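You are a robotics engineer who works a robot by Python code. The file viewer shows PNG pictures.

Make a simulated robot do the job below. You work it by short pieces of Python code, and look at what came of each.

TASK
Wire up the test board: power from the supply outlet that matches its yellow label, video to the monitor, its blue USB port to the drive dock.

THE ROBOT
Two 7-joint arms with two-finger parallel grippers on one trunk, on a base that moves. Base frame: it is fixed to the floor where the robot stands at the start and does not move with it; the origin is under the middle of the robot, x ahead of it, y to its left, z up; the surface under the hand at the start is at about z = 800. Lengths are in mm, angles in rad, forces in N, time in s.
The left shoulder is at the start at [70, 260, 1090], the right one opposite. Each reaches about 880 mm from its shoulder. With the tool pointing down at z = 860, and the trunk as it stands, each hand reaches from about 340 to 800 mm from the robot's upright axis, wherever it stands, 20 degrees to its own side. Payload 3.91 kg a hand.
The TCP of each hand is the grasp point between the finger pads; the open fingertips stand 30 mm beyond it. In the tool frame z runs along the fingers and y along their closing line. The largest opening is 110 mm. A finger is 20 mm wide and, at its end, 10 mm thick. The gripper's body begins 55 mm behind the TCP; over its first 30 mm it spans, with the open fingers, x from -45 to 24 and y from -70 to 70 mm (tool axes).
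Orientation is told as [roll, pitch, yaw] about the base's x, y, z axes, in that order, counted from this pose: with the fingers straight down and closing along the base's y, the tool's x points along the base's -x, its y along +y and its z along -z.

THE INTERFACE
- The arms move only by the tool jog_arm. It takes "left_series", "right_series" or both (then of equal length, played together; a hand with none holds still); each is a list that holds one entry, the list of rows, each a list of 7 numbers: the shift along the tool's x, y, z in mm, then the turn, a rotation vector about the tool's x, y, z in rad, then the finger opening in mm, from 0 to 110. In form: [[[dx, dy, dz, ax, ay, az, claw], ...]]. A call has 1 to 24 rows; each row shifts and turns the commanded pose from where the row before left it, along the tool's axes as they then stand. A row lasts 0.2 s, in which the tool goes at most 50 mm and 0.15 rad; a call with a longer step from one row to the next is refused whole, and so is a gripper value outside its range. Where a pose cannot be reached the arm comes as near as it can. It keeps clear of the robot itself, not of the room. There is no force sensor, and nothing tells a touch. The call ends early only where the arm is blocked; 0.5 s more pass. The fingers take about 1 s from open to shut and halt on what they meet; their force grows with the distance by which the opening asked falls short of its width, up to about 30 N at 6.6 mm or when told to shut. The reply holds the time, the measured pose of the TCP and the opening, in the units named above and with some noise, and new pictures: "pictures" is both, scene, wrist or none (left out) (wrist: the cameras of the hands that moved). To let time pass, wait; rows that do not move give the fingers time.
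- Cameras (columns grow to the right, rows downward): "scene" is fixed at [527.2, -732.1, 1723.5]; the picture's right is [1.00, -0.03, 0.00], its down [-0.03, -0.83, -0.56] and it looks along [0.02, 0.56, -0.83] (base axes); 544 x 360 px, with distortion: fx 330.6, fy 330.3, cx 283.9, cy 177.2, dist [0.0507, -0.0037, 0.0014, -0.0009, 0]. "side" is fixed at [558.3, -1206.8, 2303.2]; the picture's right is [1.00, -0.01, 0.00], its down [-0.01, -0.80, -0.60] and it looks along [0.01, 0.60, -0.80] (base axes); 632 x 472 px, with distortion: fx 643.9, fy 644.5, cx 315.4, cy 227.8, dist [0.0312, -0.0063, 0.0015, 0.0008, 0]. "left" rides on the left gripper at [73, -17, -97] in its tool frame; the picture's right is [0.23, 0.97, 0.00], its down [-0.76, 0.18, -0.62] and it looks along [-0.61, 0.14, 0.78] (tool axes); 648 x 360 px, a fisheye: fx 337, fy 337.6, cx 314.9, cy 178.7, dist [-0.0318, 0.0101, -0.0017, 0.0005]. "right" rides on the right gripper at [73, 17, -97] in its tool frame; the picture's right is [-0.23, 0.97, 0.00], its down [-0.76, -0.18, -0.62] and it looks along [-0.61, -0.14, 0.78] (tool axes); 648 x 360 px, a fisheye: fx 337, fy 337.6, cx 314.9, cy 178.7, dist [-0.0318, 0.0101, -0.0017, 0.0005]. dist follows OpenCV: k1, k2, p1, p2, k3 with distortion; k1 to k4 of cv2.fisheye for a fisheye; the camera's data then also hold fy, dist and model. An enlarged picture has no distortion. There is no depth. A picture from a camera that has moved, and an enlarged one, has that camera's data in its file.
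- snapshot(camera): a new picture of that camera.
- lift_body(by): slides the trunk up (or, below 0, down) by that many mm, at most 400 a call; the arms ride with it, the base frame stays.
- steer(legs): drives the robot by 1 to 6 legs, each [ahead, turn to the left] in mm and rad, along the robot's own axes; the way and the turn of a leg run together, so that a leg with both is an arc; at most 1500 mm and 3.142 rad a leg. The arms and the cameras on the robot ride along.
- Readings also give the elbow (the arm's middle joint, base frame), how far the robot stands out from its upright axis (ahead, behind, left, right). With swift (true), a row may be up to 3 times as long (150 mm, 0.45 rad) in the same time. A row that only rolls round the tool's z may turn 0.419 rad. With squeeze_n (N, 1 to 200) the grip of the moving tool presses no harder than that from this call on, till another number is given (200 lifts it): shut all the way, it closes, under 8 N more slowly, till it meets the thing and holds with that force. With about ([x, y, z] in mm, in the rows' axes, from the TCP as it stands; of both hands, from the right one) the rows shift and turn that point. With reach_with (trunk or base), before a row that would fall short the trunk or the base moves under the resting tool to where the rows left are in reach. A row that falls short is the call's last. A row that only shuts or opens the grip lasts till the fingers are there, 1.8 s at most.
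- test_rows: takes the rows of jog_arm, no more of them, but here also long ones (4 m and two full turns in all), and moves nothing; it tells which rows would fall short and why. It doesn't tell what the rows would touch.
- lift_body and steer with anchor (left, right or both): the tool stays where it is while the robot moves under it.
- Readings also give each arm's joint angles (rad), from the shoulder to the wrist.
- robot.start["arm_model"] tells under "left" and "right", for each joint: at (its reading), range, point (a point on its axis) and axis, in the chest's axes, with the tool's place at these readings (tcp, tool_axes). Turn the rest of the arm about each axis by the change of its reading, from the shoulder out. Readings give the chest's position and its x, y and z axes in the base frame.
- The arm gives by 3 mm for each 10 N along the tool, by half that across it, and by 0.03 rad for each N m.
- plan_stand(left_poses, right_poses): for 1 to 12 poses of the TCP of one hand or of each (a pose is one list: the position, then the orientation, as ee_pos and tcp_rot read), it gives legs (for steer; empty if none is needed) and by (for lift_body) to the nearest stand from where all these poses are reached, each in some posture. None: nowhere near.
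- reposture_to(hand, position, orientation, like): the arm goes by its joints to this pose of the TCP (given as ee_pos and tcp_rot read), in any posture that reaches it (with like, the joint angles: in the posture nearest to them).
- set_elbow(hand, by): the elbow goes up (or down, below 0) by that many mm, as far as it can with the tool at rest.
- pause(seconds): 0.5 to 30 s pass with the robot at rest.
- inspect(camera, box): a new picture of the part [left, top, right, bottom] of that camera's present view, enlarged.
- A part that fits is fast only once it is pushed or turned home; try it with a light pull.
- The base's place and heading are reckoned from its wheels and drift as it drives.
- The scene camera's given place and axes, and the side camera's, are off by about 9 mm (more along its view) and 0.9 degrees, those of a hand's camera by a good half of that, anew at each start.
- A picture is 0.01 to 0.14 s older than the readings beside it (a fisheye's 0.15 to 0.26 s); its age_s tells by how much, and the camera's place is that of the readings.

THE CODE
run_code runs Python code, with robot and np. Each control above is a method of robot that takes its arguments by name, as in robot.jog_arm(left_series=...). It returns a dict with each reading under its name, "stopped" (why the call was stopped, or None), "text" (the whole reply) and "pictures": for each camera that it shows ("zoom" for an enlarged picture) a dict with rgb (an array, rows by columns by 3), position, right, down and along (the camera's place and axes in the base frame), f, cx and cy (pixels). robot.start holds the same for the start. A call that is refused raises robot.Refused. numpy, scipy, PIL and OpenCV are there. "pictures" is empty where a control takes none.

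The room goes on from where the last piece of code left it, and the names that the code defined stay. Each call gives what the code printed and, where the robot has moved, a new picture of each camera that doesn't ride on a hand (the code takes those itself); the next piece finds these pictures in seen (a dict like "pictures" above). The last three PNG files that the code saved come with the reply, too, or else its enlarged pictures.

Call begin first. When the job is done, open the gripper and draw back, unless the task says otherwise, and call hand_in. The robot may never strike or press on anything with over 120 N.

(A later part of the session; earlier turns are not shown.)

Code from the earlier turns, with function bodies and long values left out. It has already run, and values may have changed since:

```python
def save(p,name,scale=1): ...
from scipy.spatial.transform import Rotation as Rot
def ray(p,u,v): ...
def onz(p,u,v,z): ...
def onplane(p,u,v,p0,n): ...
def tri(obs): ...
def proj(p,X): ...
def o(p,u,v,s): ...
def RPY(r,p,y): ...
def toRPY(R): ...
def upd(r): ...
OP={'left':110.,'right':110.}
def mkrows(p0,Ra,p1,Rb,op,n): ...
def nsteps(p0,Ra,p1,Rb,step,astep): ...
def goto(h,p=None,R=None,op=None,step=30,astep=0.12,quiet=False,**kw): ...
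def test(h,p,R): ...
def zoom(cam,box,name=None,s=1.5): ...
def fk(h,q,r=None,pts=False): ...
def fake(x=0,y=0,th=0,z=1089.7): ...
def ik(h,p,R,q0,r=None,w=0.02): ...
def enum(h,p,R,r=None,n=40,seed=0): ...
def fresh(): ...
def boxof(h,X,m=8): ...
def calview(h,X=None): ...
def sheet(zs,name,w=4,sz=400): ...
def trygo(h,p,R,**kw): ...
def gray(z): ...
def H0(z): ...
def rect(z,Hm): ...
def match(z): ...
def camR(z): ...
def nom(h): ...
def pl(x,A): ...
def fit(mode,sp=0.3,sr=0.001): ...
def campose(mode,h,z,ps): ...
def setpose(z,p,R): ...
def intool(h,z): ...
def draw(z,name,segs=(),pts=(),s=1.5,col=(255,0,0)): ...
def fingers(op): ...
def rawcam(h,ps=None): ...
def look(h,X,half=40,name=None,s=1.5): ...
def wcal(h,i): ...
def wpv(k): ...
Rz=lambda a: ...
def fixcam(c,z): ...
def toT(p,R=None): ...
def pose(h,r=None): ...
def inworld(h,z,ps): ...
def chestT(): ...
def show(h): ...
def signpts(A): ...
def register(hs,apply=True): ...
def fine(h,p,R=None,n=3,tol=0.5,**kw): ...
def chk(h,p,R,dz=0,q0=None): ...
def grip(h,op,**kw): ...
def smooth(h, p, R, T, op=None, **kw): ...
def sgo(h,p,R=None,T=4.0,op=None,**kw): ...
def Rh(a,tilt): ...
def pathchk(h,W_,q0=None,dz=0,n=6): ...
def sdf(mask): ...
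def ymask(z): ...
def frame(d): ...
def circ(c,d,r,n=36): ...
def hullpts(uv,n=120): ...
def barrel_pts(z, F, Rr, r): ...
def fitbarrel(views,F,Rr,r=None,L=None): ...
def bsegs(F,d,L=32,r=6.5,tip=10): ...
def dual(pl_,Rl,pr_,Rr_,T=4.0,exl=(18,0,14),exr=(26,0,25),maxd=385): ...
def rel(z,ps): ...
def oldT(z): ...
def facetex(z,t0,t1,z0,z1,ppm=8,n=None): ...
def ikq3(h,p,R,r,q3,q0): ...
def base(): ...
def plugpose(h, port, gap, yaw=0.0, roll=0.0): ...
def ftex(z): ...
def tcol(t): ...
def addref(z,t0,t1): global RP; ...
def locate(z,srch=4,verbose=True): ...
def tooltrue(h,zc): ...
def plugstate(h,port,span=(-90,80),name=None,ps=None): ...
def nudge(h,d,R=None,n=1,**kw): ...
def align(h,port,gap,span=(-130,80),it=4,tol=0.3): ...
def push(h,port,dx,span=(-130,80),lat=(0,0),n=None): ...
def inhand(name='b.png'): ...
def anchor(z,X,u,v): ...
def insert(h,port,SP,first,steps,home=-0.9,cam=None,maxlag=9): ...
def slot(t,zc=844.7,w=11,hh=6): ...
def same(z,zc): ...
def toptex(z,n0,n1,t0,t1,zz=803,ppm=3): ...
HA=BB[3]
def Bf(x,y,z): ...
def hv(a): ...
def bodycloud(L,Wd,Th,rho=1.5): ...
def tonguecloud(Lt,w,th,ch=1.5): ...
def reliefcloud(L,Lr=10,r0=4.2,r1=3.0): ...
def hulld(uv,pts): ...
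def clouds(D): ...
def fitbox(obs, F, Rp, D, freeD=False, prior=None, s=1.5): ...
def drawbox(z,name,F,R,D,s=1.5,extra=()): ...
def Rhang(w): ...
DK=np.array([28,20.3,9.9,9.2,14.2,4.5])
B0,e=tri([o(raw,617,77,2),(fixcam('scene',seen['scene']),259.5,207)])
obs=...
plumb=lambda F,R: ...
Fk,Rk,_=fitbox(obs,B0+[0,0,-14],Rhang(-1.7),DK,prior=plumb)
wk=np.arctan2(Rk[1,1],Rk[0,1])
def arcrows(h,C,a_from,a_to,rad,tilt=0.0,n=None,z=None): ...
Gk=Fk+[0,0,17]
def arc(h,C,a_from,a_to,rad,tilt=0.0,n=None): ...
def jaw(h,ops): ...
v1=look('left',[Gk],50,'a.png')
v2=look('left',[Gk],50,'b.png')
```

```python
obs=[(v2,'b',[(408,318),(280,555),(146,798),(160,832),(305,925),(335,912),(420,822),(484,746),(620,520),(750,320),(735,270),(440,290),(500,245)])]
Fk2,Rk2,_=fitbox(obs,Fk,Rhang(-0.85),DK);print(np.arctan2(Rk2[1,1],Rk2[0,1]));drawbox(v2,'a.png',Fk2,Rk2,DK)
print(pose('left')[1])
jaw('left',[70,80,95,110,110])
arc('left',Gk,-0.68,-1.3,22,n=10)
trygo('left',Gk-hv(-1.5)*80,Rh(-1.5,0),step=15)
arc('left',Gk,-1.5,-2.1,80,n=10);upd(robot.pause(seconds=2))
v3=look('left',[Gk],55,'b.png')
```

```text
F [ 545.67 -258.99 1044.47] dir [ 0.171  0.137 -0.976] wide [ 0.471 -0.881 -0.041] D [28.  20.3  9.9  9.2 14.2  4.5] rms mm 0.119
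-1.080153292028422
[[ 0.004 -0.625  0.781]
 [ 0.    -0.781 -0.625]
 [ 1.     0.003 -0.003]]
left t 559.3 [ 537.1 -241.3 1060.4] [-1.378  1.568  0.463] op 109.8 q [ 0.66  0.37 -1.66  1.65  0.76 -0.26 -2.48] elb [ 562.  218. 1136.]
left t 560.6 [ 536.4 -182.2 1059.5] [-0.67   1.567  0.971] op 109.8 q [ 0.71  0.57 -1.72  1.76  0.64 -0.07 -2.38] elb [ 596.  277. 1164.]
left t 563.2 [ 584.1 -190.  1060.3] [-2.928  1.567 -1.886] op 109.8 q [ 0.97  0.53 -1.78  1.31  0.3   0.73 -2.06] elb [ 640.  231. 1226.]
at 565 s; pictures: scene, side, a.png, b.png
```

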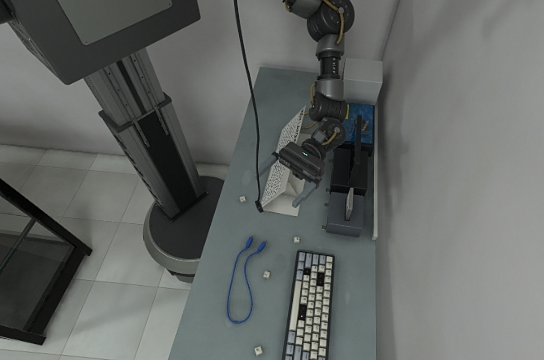

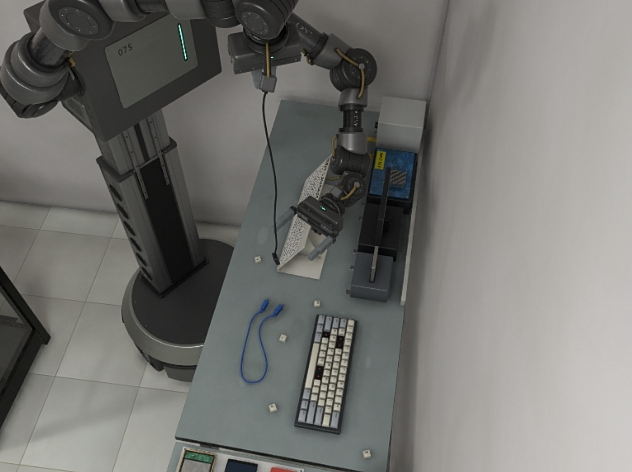

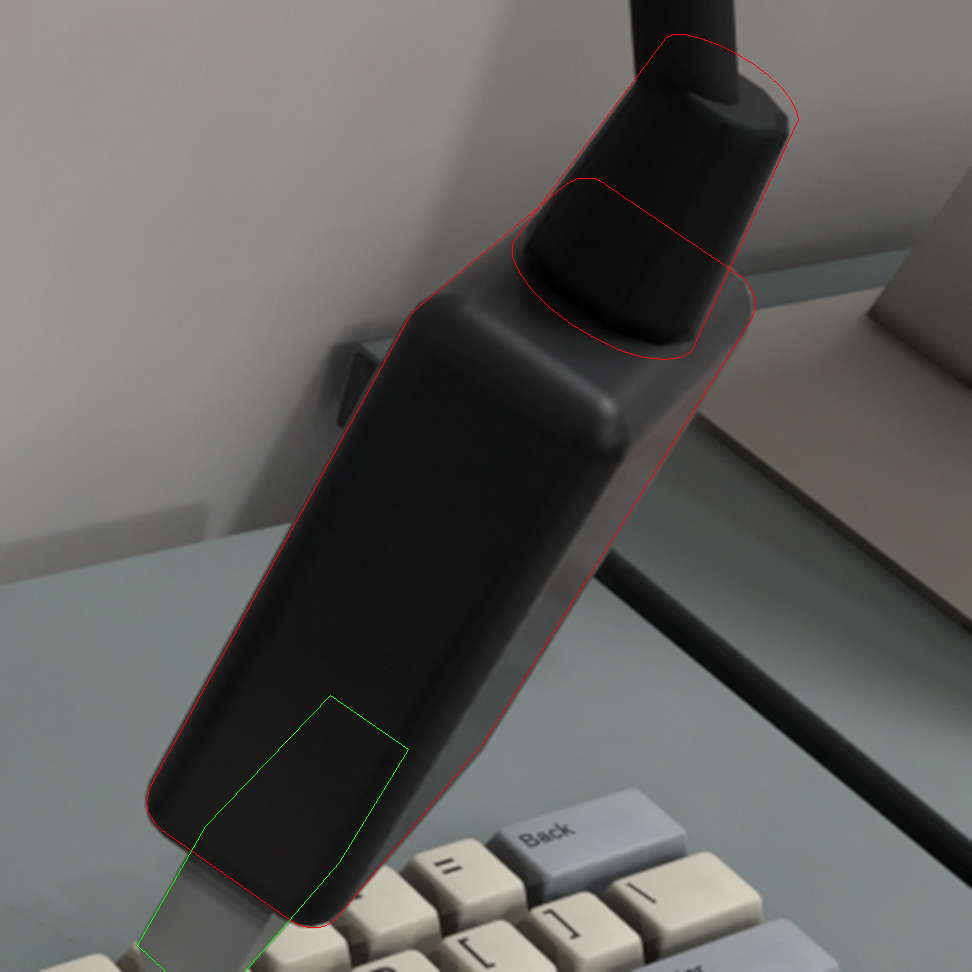

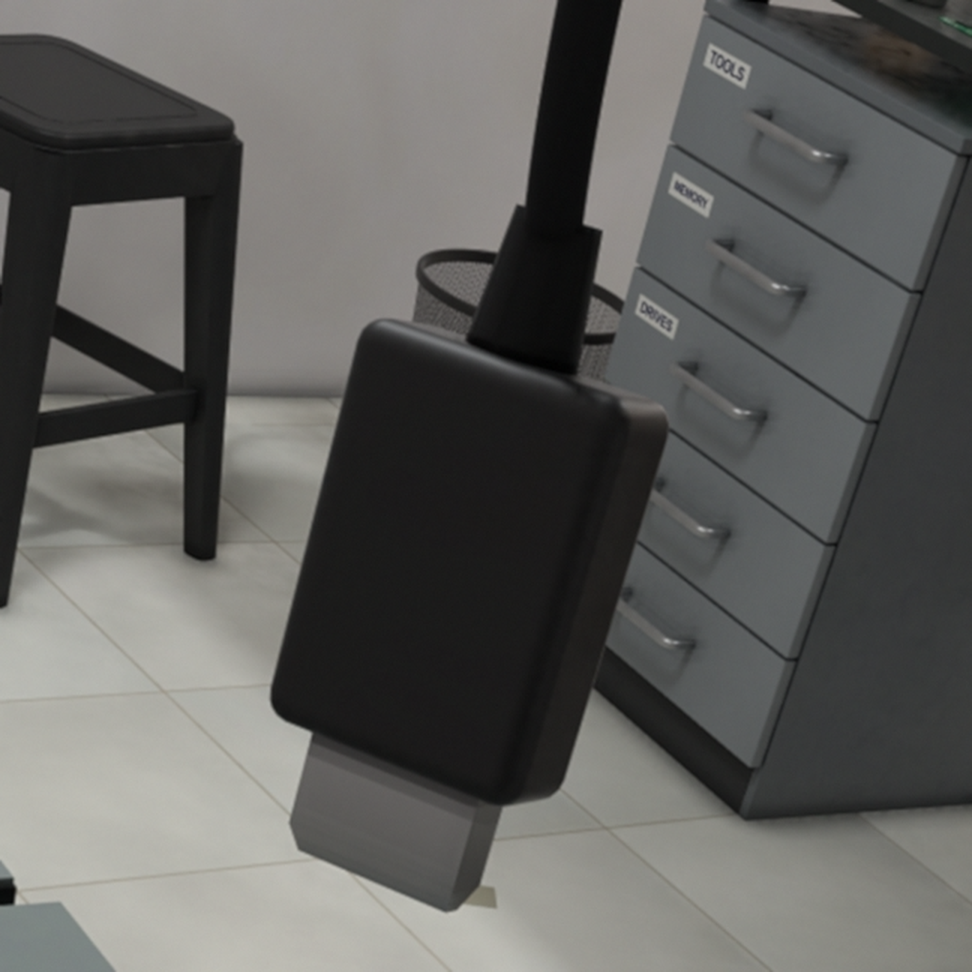

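```python
obs+=[(v3,'b',[(360,335),(315,520),(271,700),(282,718),(503,805),(558,792),(612,620),(667,425),(658,404),(385,319),(440,330)]),(v3,'t',[(290,825),(298,849),(448,912),(482,885),(302,775)])]
Fk2,Rk2,_=fitbox(obs,Fk2,Rk2,DK);print(np.arctan2(Rk2[1,1],Rk2[0,1]));drawbox(v3,'a.png',Fk2,Rk2,DK)
def graspR(Rp,a):
    x=-Rp[:,0];y=Rp[:,1];z=np.cross(x,y)
    if z@hv(a)<0: y=-y;z=-z
    return np.stack([x,y,z],1)
Rg=graspR(Rk2,-2.5);print(np.arctan2(Rg[1,2],Rg[0,2]),Rg[2,2])
Rg=Rg@Rot.from_euler('x',0.1).as_matrix();print(np.arctan2(Rg[1,2],Rg[0,2]),Rg[2,2])
Gk=Fk2-Rk2[:,0]*18
pathchk('left',[(Gk-Rg[:,2]*65,Rg),(Gk-Rg[:,2]*24,Rg)]);print(test('left',Gk-Rg[:,2]*65,Rg))
```

```text
F [ 545.11 -258.21 1044.68] dir [ 0.15   0.174 -0.973] wide [ 0.48  -0.873 -0.082] D [28.  20.3  9.9  9.2 14.2  4.5] rms mm 0.135
-1.0678924087213328
-2.656753656384635 -0.2146932653630923
-2.5545529407469814 -0.22179708088970523
[ 595.178 -226.231 1076.614] err 0.0 [ 1.23  0.26 -1.99  0.88  0.06  1.21 -2.  ] elb [ 644.  116. 1288.] t range 116.0 218.0
[ 561.892 -248.375 1067.52 ] err 0.0 [ 1.21  0.21 -1.99  0.92  0.06  1.13 -2.  ] elb [ 635.  101. 1281.] t range 101.0 113.0
every row is in reach
at 565 s; pictures: scene, side, a.png
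```

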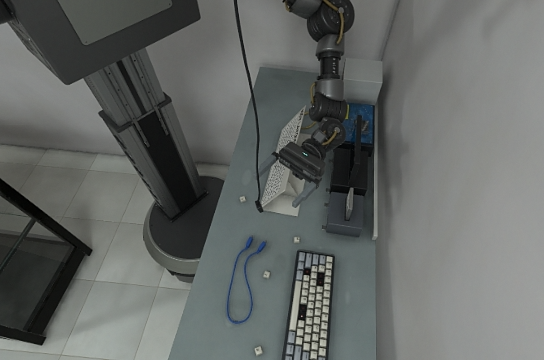

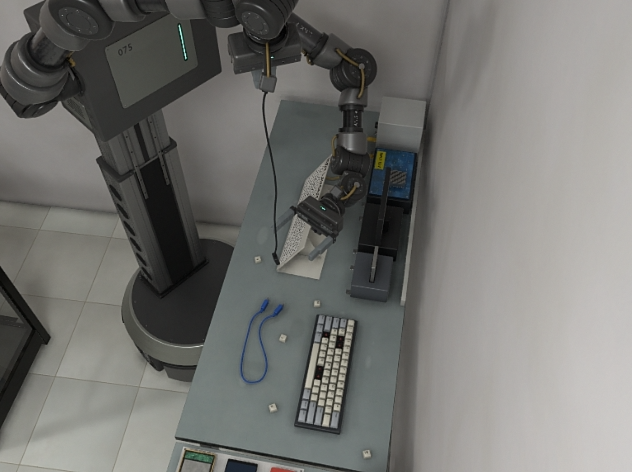

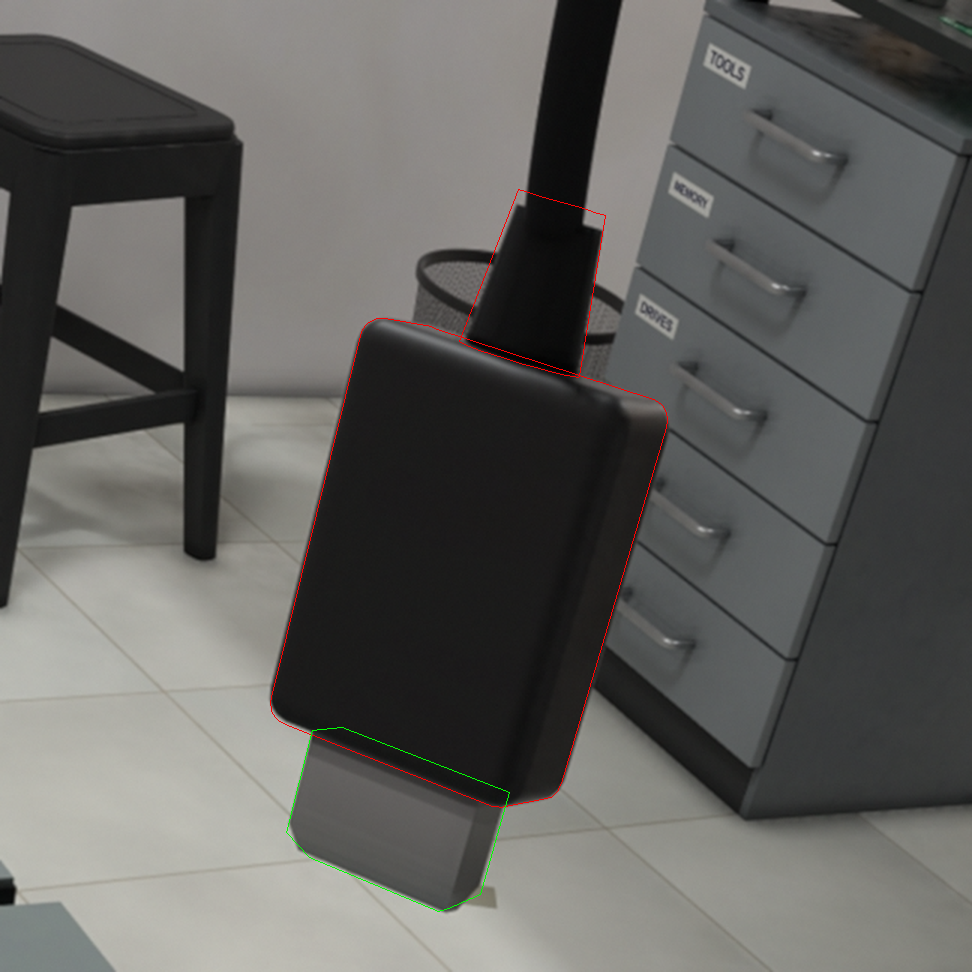

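```python
Rg=graspR(Rk2,-2.5)@Rot.from_euler('x',0.04).as_matrix()
trygo('left',Gk-Rg[:,2]*55,Rg,op=70,step=15,astep=0.08)
fine('left',Gk-Rg[:,2]*23.5,Rg,step=10,n=2,tol=0.8,op=50)
v4=look('left',[Gk],62);drawbox(v4,'a.png',Fk2,Rk2,DK)
p_,R_=pose('left');print(R_.T@(Fk2-p_),R_.T@Rk2)
```

```text
left t 567.9 [ 585.2 -236.4 1073.7] [0.332 1.344 0.86 ] op 69.9 q [ 1.22  0.19 -2.    0.78  0.05  1.3  -2.  ] elb [ 632.   91. 1278.]
left t 569.6 [ 561.8 -250.6 1067.4] [0.308 1.338 0.846] op 49.6 q [ 1.21  0.17 -2.    0.83  0.06  1.22 -2.  ] elb [ 628.   85. 1280.]
[-18.23    0.554  22.841] [[-1.    -0.002  0.002]
 [ 0.002 -0.999  0.044]
 [ 0.002  0.044  0.999]]
at 570 s; pictures: scene, side, a.png
```

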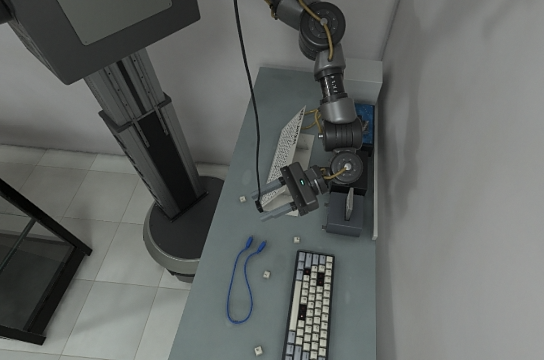

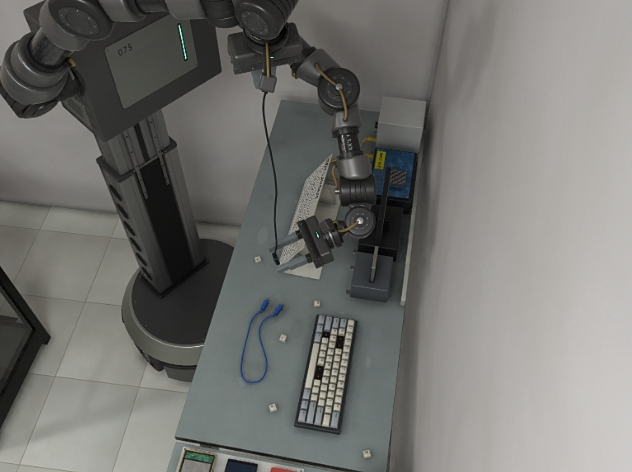

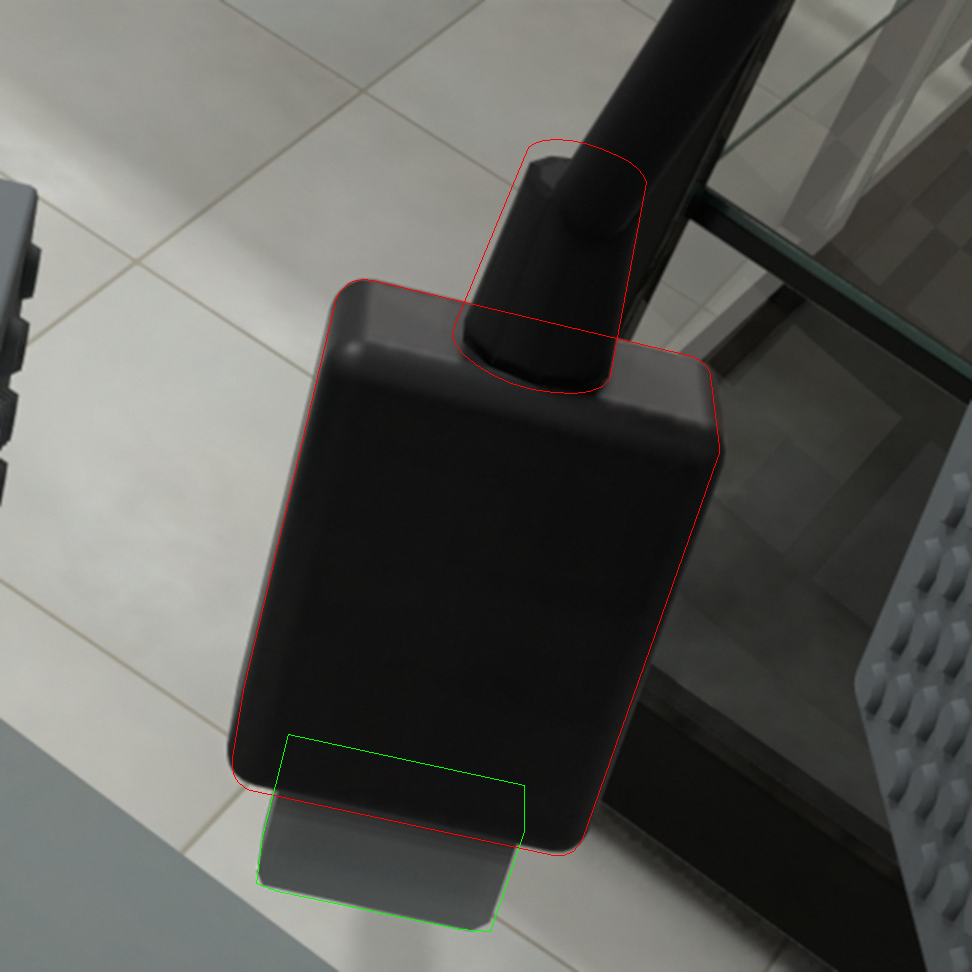

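```python
jaw('left',[42,34,28,24,21,19,17]);grip('left',0);fresh()
hz=zoom('left',[270,70,400,200],'a.png');hzt=intool('left',hz)
```

```text
left t 572.6 [ 561.2 -249.9 1065.9] [0.315 1.337 0.849] op 20.2 q [ 1.21  0.17 -2.    0.83  0.06  1.22 -2.  ] elb [ 628.   88. 1278.]
at 573 s; pictures: scene, side, a.png
```

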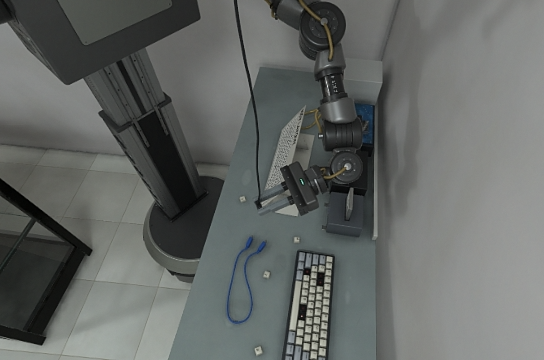

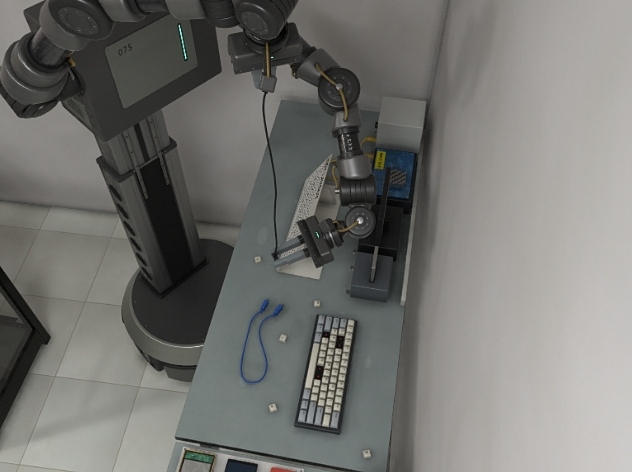

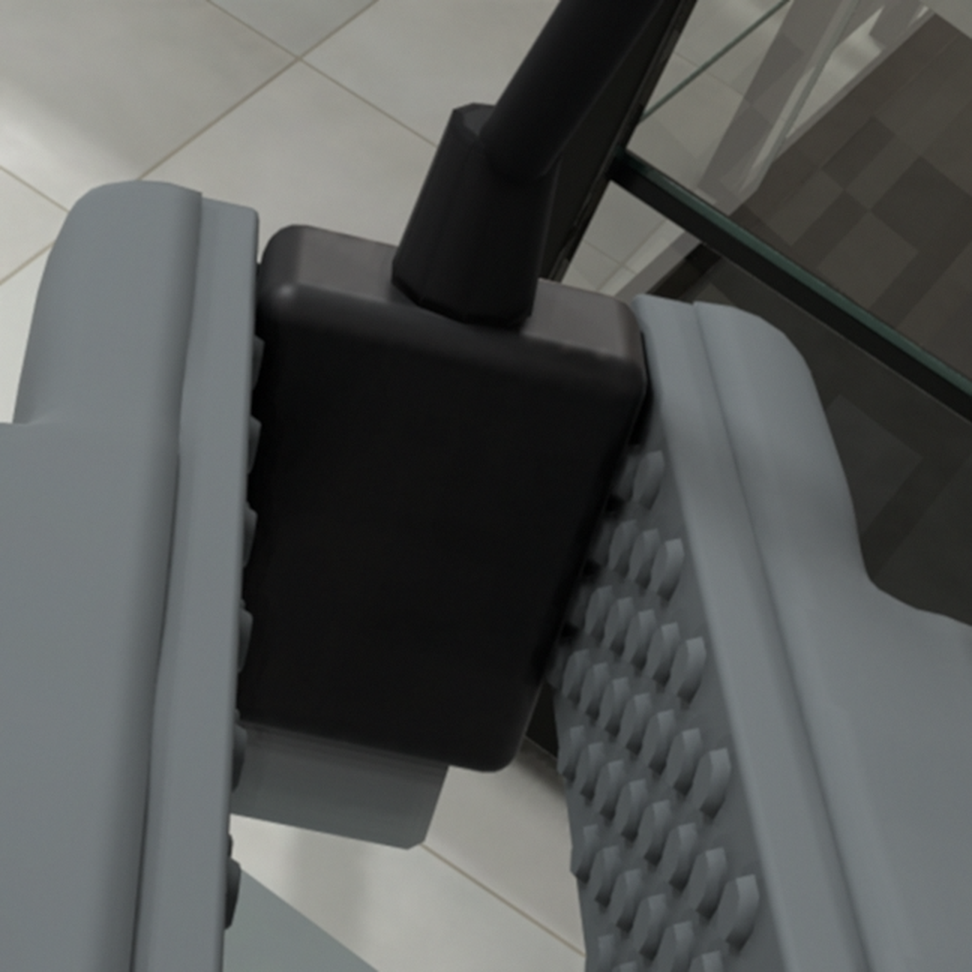

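```python
EXL=(19,0,23);EXR=(23,0,26)
kw=dict(exl=EXL,exr=EXR,maxd=472)
ok=dual(Bf(530,30,1130),Rh(-1.3+HA,0.7),Bf(520,-200,1430),RPY(0,0,3.0+HA),4.4,**kw)
if ok: ok=dual(Bf(520,110,1300),Rh(-0.8+HA,1.3),Bf(530,-200,1260),Rh(0.8+HA,1.57),4.4,**kw)
if ok: ok=dual(Bf(515,60,1450),Rh(-0.8+HA,1.45),Bf(530,-120,1110),Rh(0.7+HA,0.8),4,**kw)
if ok:
    Rl=Rh(-0.8+HA,1.45);pl_=Bf(525,10,1510);ex=pl_+Rl@EXL
    Rr_=Rh(0.33+HA,0.0);pr=ex-[0,0,462]-Rr_@EXR;print(ex,pr)
    ok=dual(pl_,Rl,pr,Rr_,4.4,**kw)
save(robot.snapshot(camera='right')['pictures']['right'],'a.png',1.5)
```

```text
right hand would fall short: row 11, 12, 13, 14, 15, 16, 17, 18, 19 (row 11: joint 3, 5 at its end (1 is at the shoulder); short by 19.0 mm and 0.035 rad; another posture of the arm reaches the last pose; with reach_with the robot looks for a place from which the rows are in reach)
at 573 s; pictures: scene, side, a.png
```

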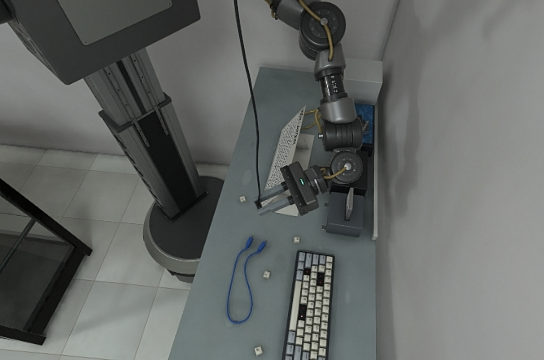

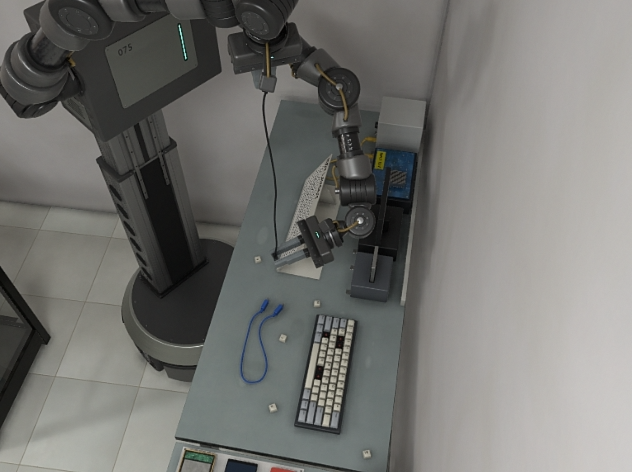

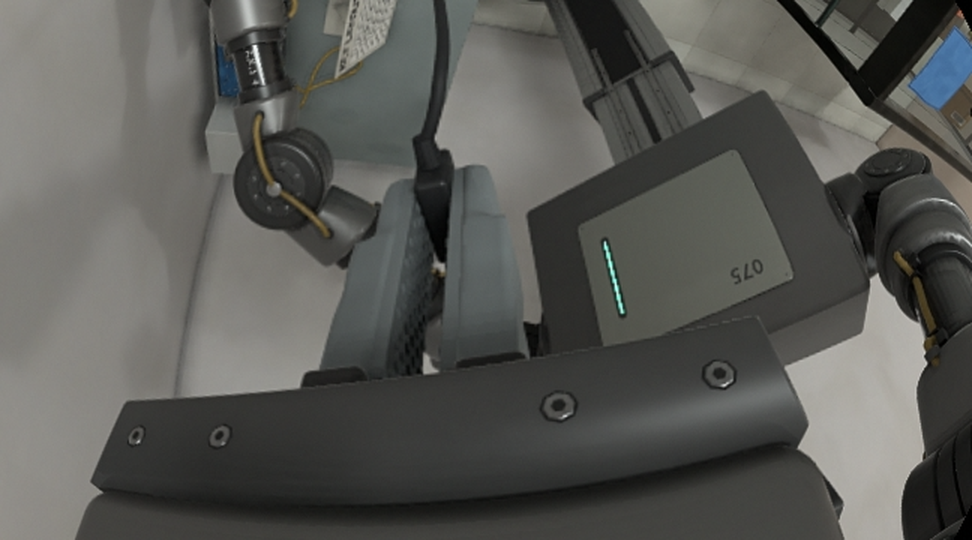

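```python
ok=dual(Bf(545,5,1100),Rh(-1.6+HA,0.5),Bf(520,-60,1500),RPY(0,-0.35,1.6+HA),4.0,**kw)
if ok: ok=dual(Bf(530,30,1150),Rh(-1.1+HA,0.8),Bf(515,-220,1380),RPY(0,0,1.6+HA),4.0,**kw)
if ok: ok=dual(Bf(520,110,1280),Rh(-0.8+HA,1.3),Bf(520,-215,1280),RPY(0,0,2.9+HA),4.4,**kw)
if ok: ok=dual(Bf(520,110,1380),Rh(-0.8+HA,1.45),Bf(530,-190,1220),Rh(0.8+HA,1.57),4.0,**kw)
if ok: ok=dual(Bf(515,60,1450),Rh(-0.8+HA,1.45),Bf(530,-120,1120),Rh(0.7+HA,0.8),4,**kw)
if ok:
    Rl=Rh(-0.8+HA,1.45);pl_=Bf(525,10,1510);ex=pl_+Rl@EXL
    Rr_=Rh(0.33+HA,0.0);pr=ex-[0,0,462]-Rr_@EXR;print(ex,pr)
    ok=dual(pl_,Rl,pr,Rr_,4.4,**kw)
save(robot.snapshot(camera='right')['pictures']['right'],'a.png',1.5)
```

```text
left t 577.3 [ 570.9 -225.2 1101.7] [0.011 1.075 0.956] op 20.2 q [ 1.44  0.44 -2.09  1.53 -0.01  0.39 -1.91] elb [ 686.  167. 1363.]
right t 577.3 [ 509.6 -265.8 1499.3] [ 0.002 -0.351  1.013] op 8.9 q [ 2.51  0.22 -2.14  1.49 -0.79  1.03  1.55] elb [ 187. -354. 1715.]
span 366
left t 581.8 [ 569.3 -197.8 1149.1] [-0.005  0.772  1.439] op 20.2 q [ 1.67  0.47 -2.06  1.96 -0.37 -0.3  -1.38] elb [ 691.  175. 1447.]
right t 581.8 [ 416.6 -396.8 1380.9] [-0.003  0.001  0.995] op 8.9 q [ 2.41  0.39 -2.22  1.76 -1.17  0.7   1.24] elb [ 166. -422. 1678.]
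span 323
left t 587.0 [ 605.2 -127.4 1279.8] [0.004 0.27  1.746] op 20.2 q [ 2.15  0.36 -2.05  1.95 -0.93  0.22 -0.76] elb [ 635.  166. 1612.]
right t 587.0 [ 425.1 -393.9 1278.2] [ 0.    -0.001  2.31 ] op 8.9 q [ 2.21  0.42 -2.2   1.84 -1.09  0.47  0.02] elb [ 200. -454. 1623.]
span 313
left t 591.3 [ 608.7 -123.5 1380.7] [-0.004  0.115  1.749] op 20.2 q [ 2.33  0.26 -2.03  1.74 -1.11  0.61 -0.88] elb [ 590.  153. 1672.]
right t 591.3 [ 444.9 -379.1 1221. ] [-0.001  0.003 -2.936] op 8.9 q [ 2.07  0.36 -2.21  1.8  -1.03  0.36 -0.98] elb [ 236. -455. 1582.]
span 315
left t 595.8 [ 571.4 -163.8 1449.1] [-0.004  0.123  1.751] op 20.2 q [ 2.44  0.13 -2.    1.56 -1.15  0.79 -0.9 ] elb [ 539.  123. 1703.]
right t 595.8 [ 486.9 -321.9 1120. ] [-0.003  0.766 -3.037] op 8.9 q [ 1.62  0.62 -2.11  2.09 -0.39 -0.63 -1.17] elb [ 182. -523. 1427.]
span 344
[ 558.415 -232.169 1489.457] [ 533.329 -225.336 1004.457]
left t 600.3 [ 556.8 -210.1 1509.9] [0.005 0.121 1.742] op 20.2 q [ 2.52 -0.09 -2.12  1.22 -1.2   1.05 -1.07] elb [ 474.   73. 1721.]
right t 600.3 [ 534.4 -225.6 1004.7] [ 2.304  1.569 -1.112] op 8.9 q [ 0.56  0.21 -1.82  1.42  1.27 -0.39 -2.57] elb [ 158. -332. 1102.]
span 462
at 600 s; pictures: scene, side, a.png
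```

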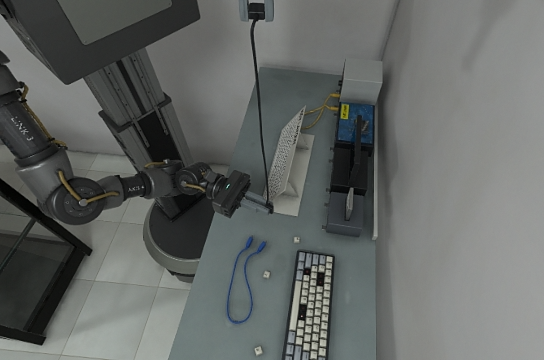

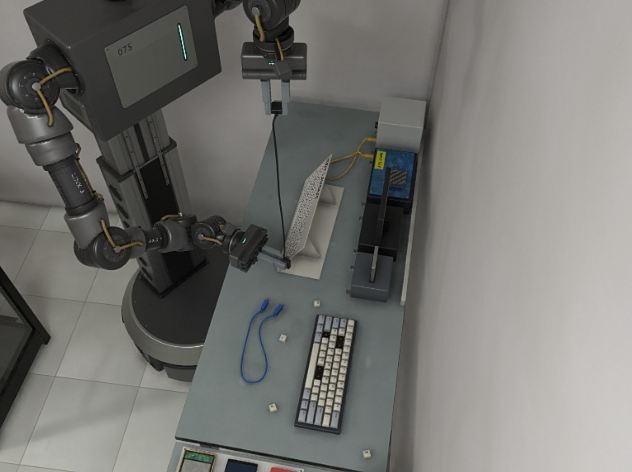

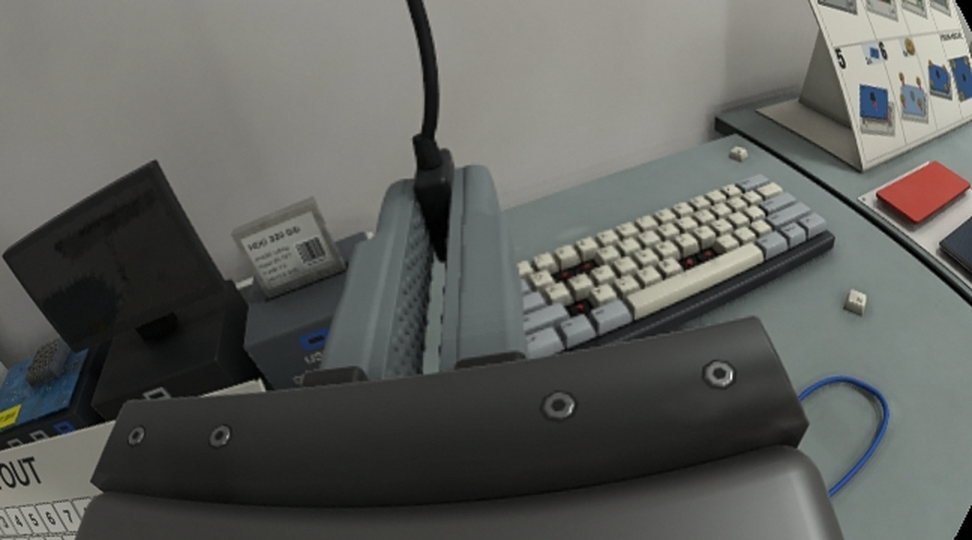

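```python
ar=0.33+HA;pr,Rr_=pose('right');Gk=pr+Rr_[:,2]*26
jaw('right',[12.5]*8);upd(robot.pause(seconds=4));jaw('right',[16]*8);upd(robot.pause(seconds=3));jaw('right',[20,20,24,24,30,30,40,40,55,70,90,110,110]);upd(robot.pause(seconds=8))
v1=look('right',[Gk],70,'a.png')
```

```text
at 623 s; pictures: scene, side, a.png
```

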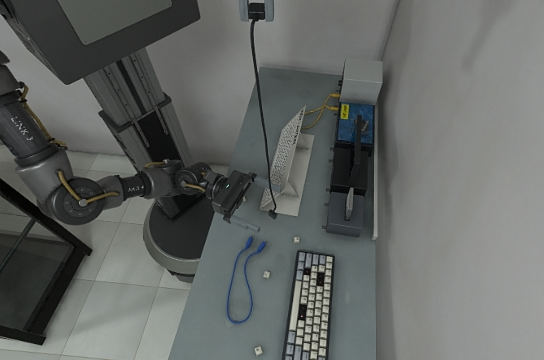

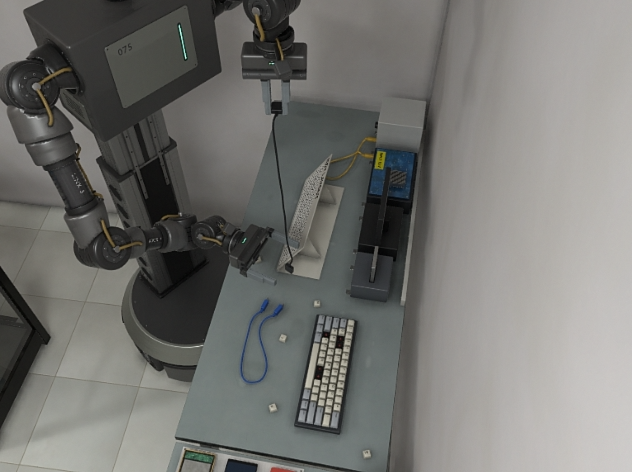

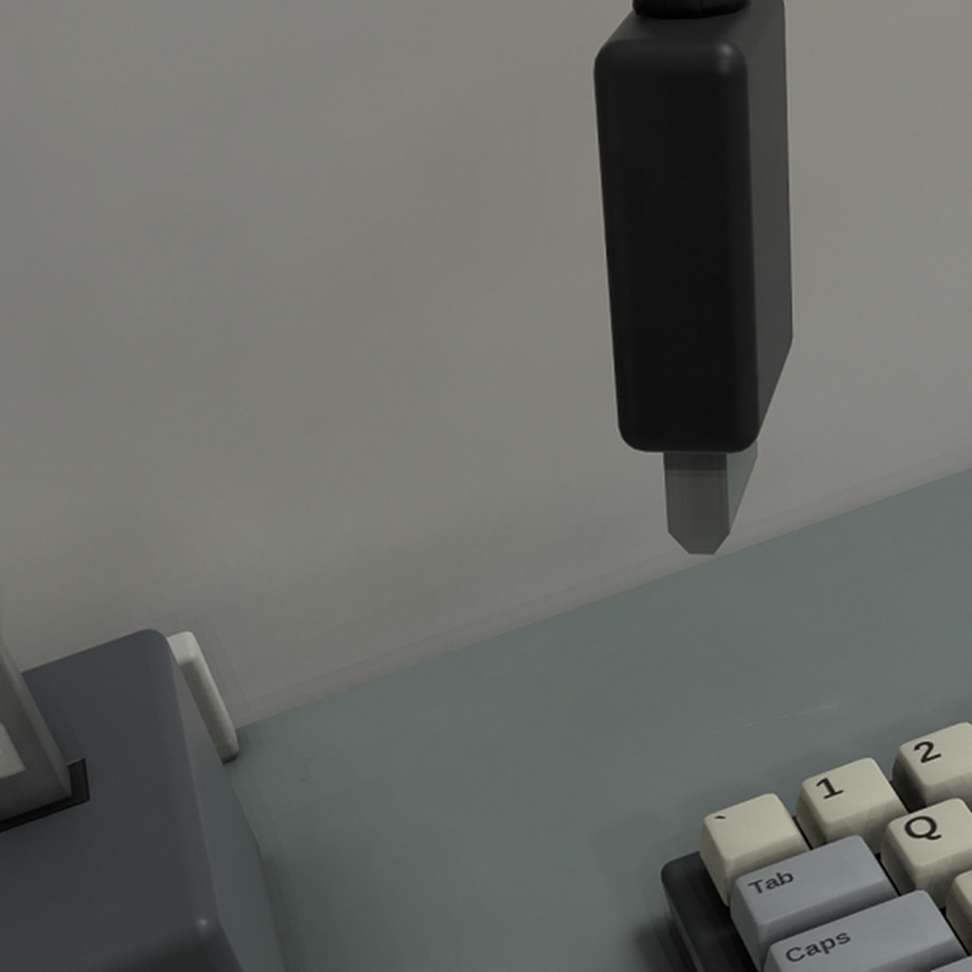

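```python
DK=np.array([28,21,10,9.2,14.2,4.5])
obs=[(v1,'b',[(594,70),(606,260),(619,430),(640,451),(745,451),(760,435),(792,340),(788,160),(785,15),(603,47),(630,15)]),(v1,'t',[(668,532),(689,553),(714,555),(729,533),(757,457),(666,480)])]
Fk,Rk,_=fitbox(obs,Gk+hv(ar)*18+[0,-10,0],Rhang(-0.5),DK);wk=np.arctan2(Rk[1,1],Rk[0,1]);print(wk)
Gk=Fk-Rk[:,0]*18
ok=trygo('right',Gk-hv(0.1)*75+[0,0,-3],Rh(0.1,0),step=15,astep=0.08)
if ok: ok=arc('right',Gk,0.1,min(wk+1.57,1.2),80,n=14)
upd(robot.pause(seconds=1))
v2=look('right',[Gk],55,'a.png')
```

```text
F [ 570.87 -250.9   999.58] dir [-0.116  0.204 -0.972] wide [ 0.896 -0.4   -0.191] D [28.  21.  10.   9.2 14.2  4.5] rms mm 0.112
-0.4196649998672038
right t 624.5 [ 497.8 -261.8 1014.4] [ 1.867  1.565 -1.174] op 109.7 q [ 0.72  0.51 -1.95  1.6   1.01 -0.15 -2.33] elb [ 117. -434. 1159.]
right t 627.7 [ 541.  -328.3 1016.9] [-2.459  1.566  1.834] op 109.7 q [ 0.9   0.22 -1.72  0.41  0.48  1.51 -1.8 ] elb [ 236. -388. 1188.]
at 629 s; pictures: scene, side, a.png
```

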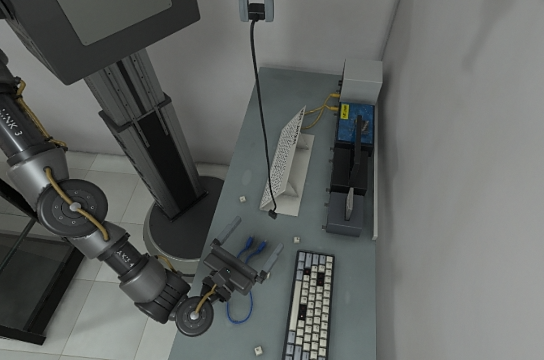

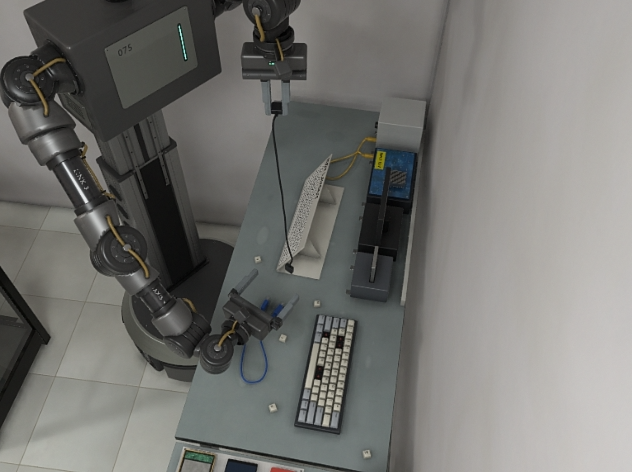

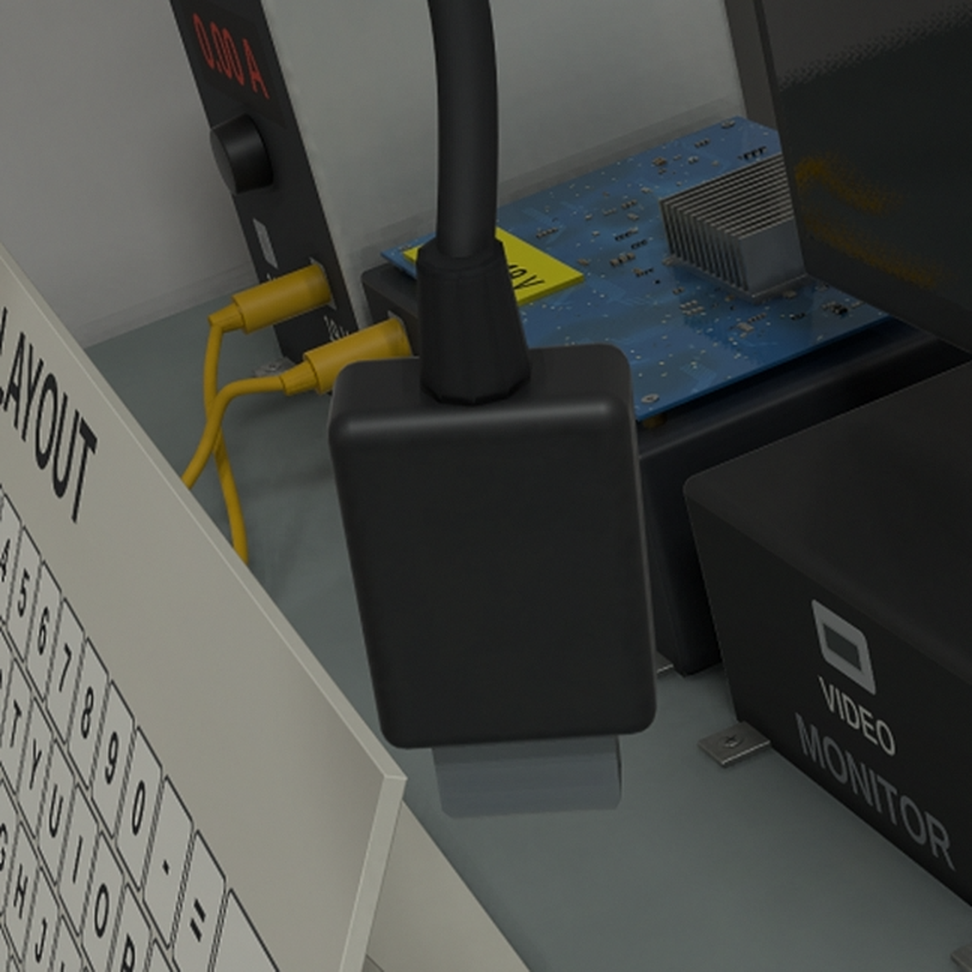

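```python
obs+=[(v2,'b',[(329,425),(352,575),(381,732),(400,748),(520,743),(642,733),(656,715),(647,560),(629,362),(612,345),(560,347),(350,362),(335,380)]),(v2,'t',[(440,805),(452,818),(535,815),(612,808),(622,795),(434,770)])]
Fk,Rk,_=fitbox(obs,Fk,Rk,DK);wk=np.arctan2(Rk[1,1],Rk[0,1]);print(wk);drawbox(v2,'a.png',Fk,Rk,DK)
Gk=Fk-Rk[:,0]*18
Rg=graspR(Rk,1.1)@Rot.from_euler('x',-0.05).as_matrix();print(np.arctan2(Rg[1,2],Rg[0,2]),Rg[2,2])
print(test('right',Gk-Rg[:,2]*55,Rg));print(test('right',Gk-Rg[:,2]*24,Rg))
```

```text
F [ 571.67 -251.11  999.76] dir [-0.073  0.196 -0.978] wide [ 0.9   -0.409 -0.149] D [28.  21.  10.   9.2 14.2  4.5] rms mm 0.192
-0.4260889243901208
1.0724260326054795 0.1391460471716397
every row is in reach
every row is in reach
at 629 s; pictures: scene, side, a.png
```

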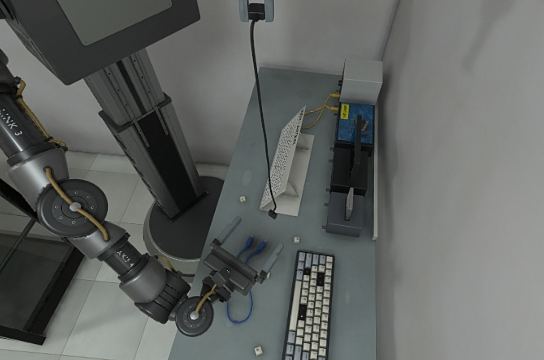

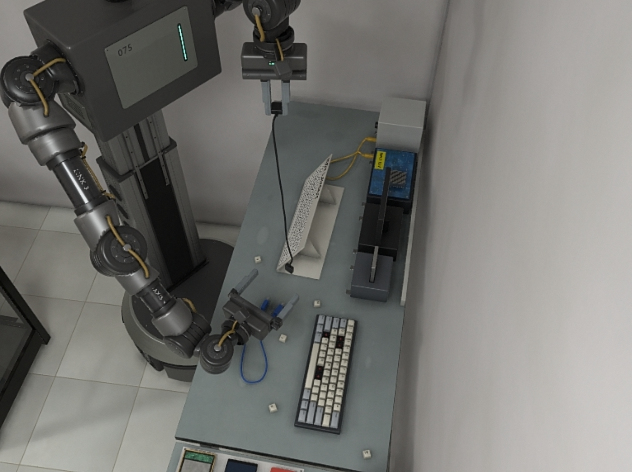

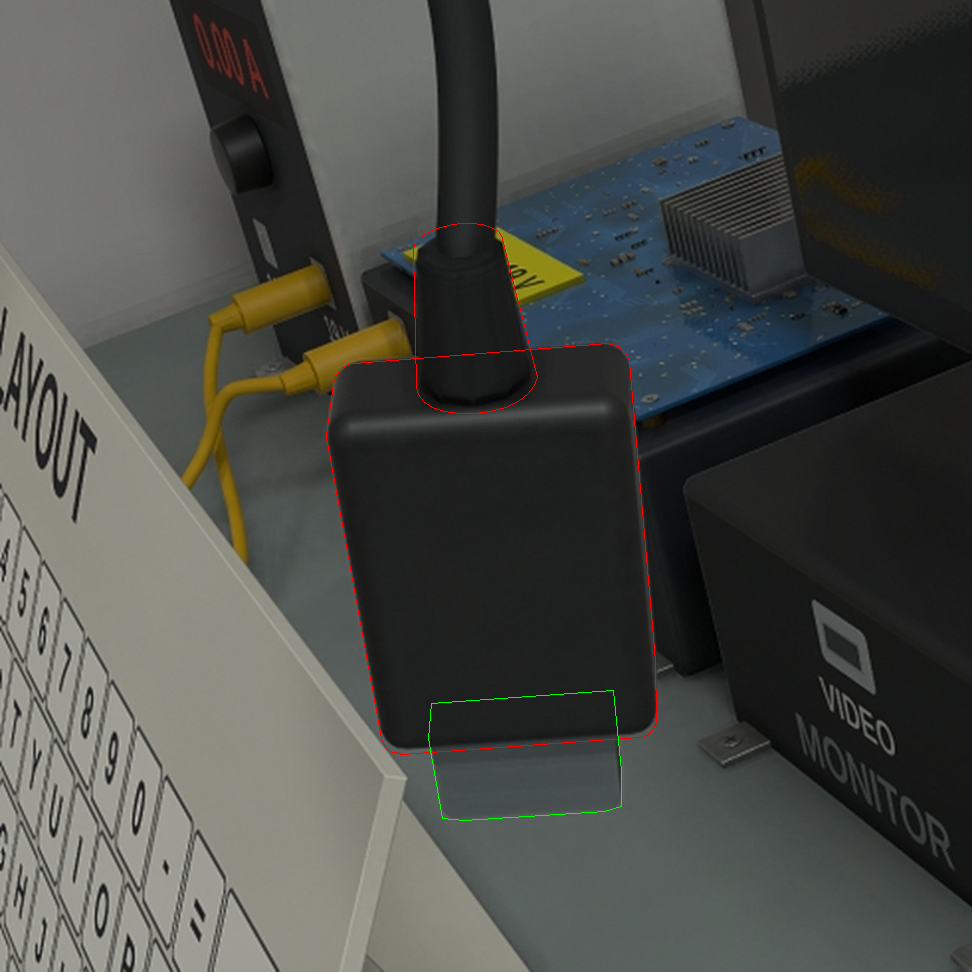

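```python
show('left');show('right')
print(Fk,Gk,Rg)
r=trygo('right',Gk-Rg[:,2]*55,Rg,op=70,step=15,astep=0.08)
show('right')
import inspect as _i
```

```text
left t 628.7 [ 555.9 -209.9 1509.6] [0.005 0.123 1.742] op 20.2 q [ 2.52 -0.09 -2.13  1.21 -1.2   1.06 -1.07] elb [ 473.   71. 1720.]
right t 628.7 [ 540.8 -328.6 1016.7] [-2.611  1.569  1.681] op 109.7 q [ 0.9   0.22 -1.72  0.41  0.48  1.51 -1.8 ] elb [ 239. -390. 1188.]
[ 571.669 -251.109  999.764] [ 572.981 -254.639 1017.365] [[ 0.073  0.878  0.473]
 [-0.196 -0.453  0.87 ]
 [ 0.978 -0.156  0.139]]
right t 629.7 [ 545.9 -303.5 1010.9] [-2.308  1.364  1.915] op 69.9 q [ 0.82  0.19 -1.57  0.44  0.43  1.48 -1.74] elb [ 229. -370. 1165.]
right t 629.7 [ 545.9 -303.5 1010.9] [-2.308  1.364  1.915] op 69.9 q [ 0.82  0.19 -1.57  0.44  0.43  1.48 -1.74] elb [ 229. -370. 1165.]
at 630 s; pictures: scene, side
```

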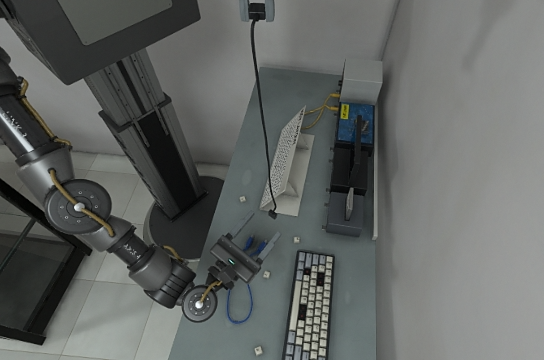

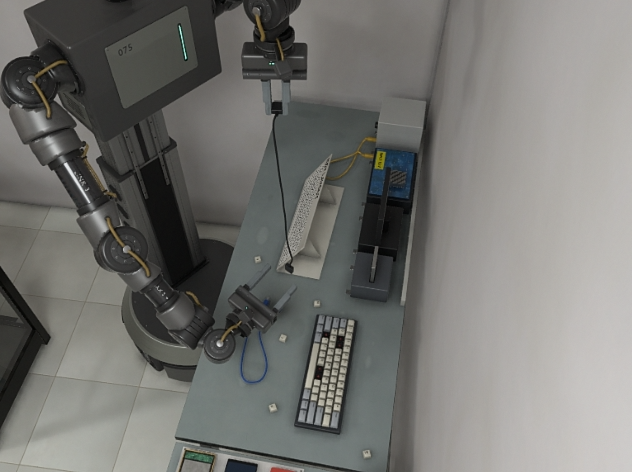

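```python
z=look('right',[Fk,Gk],40); drawbox(z,'a.png',Fk,Rk,DK)
fine('right',Gk-Rg[:,2]*23.5,Rg,step=10,n=2,tol=0.8,op=50)
robot.pause(seconds=1)
fresh()
z2=look('right',[Fk,Gk],50); drawbox(z2,'b.png',Fk,Rk,DK)
p,R=pose('right'); print((Gk-p)@R, R.T@Rk)
```

```text
right t 631.6 [ 563.5 -274.6 1015.3] [-2.28   1.353  1.94 ] op 49.7 q [ 0.83  0.17 -1.61  0.5   0.46  1.39 -1.71] elb [ 235. -363. 1168.]
[-1.14  -1.346 22.13 ] [[-1.     0.005  0.   ]
 [ 0.005  0.998  0.056]
 [-0.     0.056 -0.998]]
at 633 s; pictures: scene, side, a.png, b.png
```

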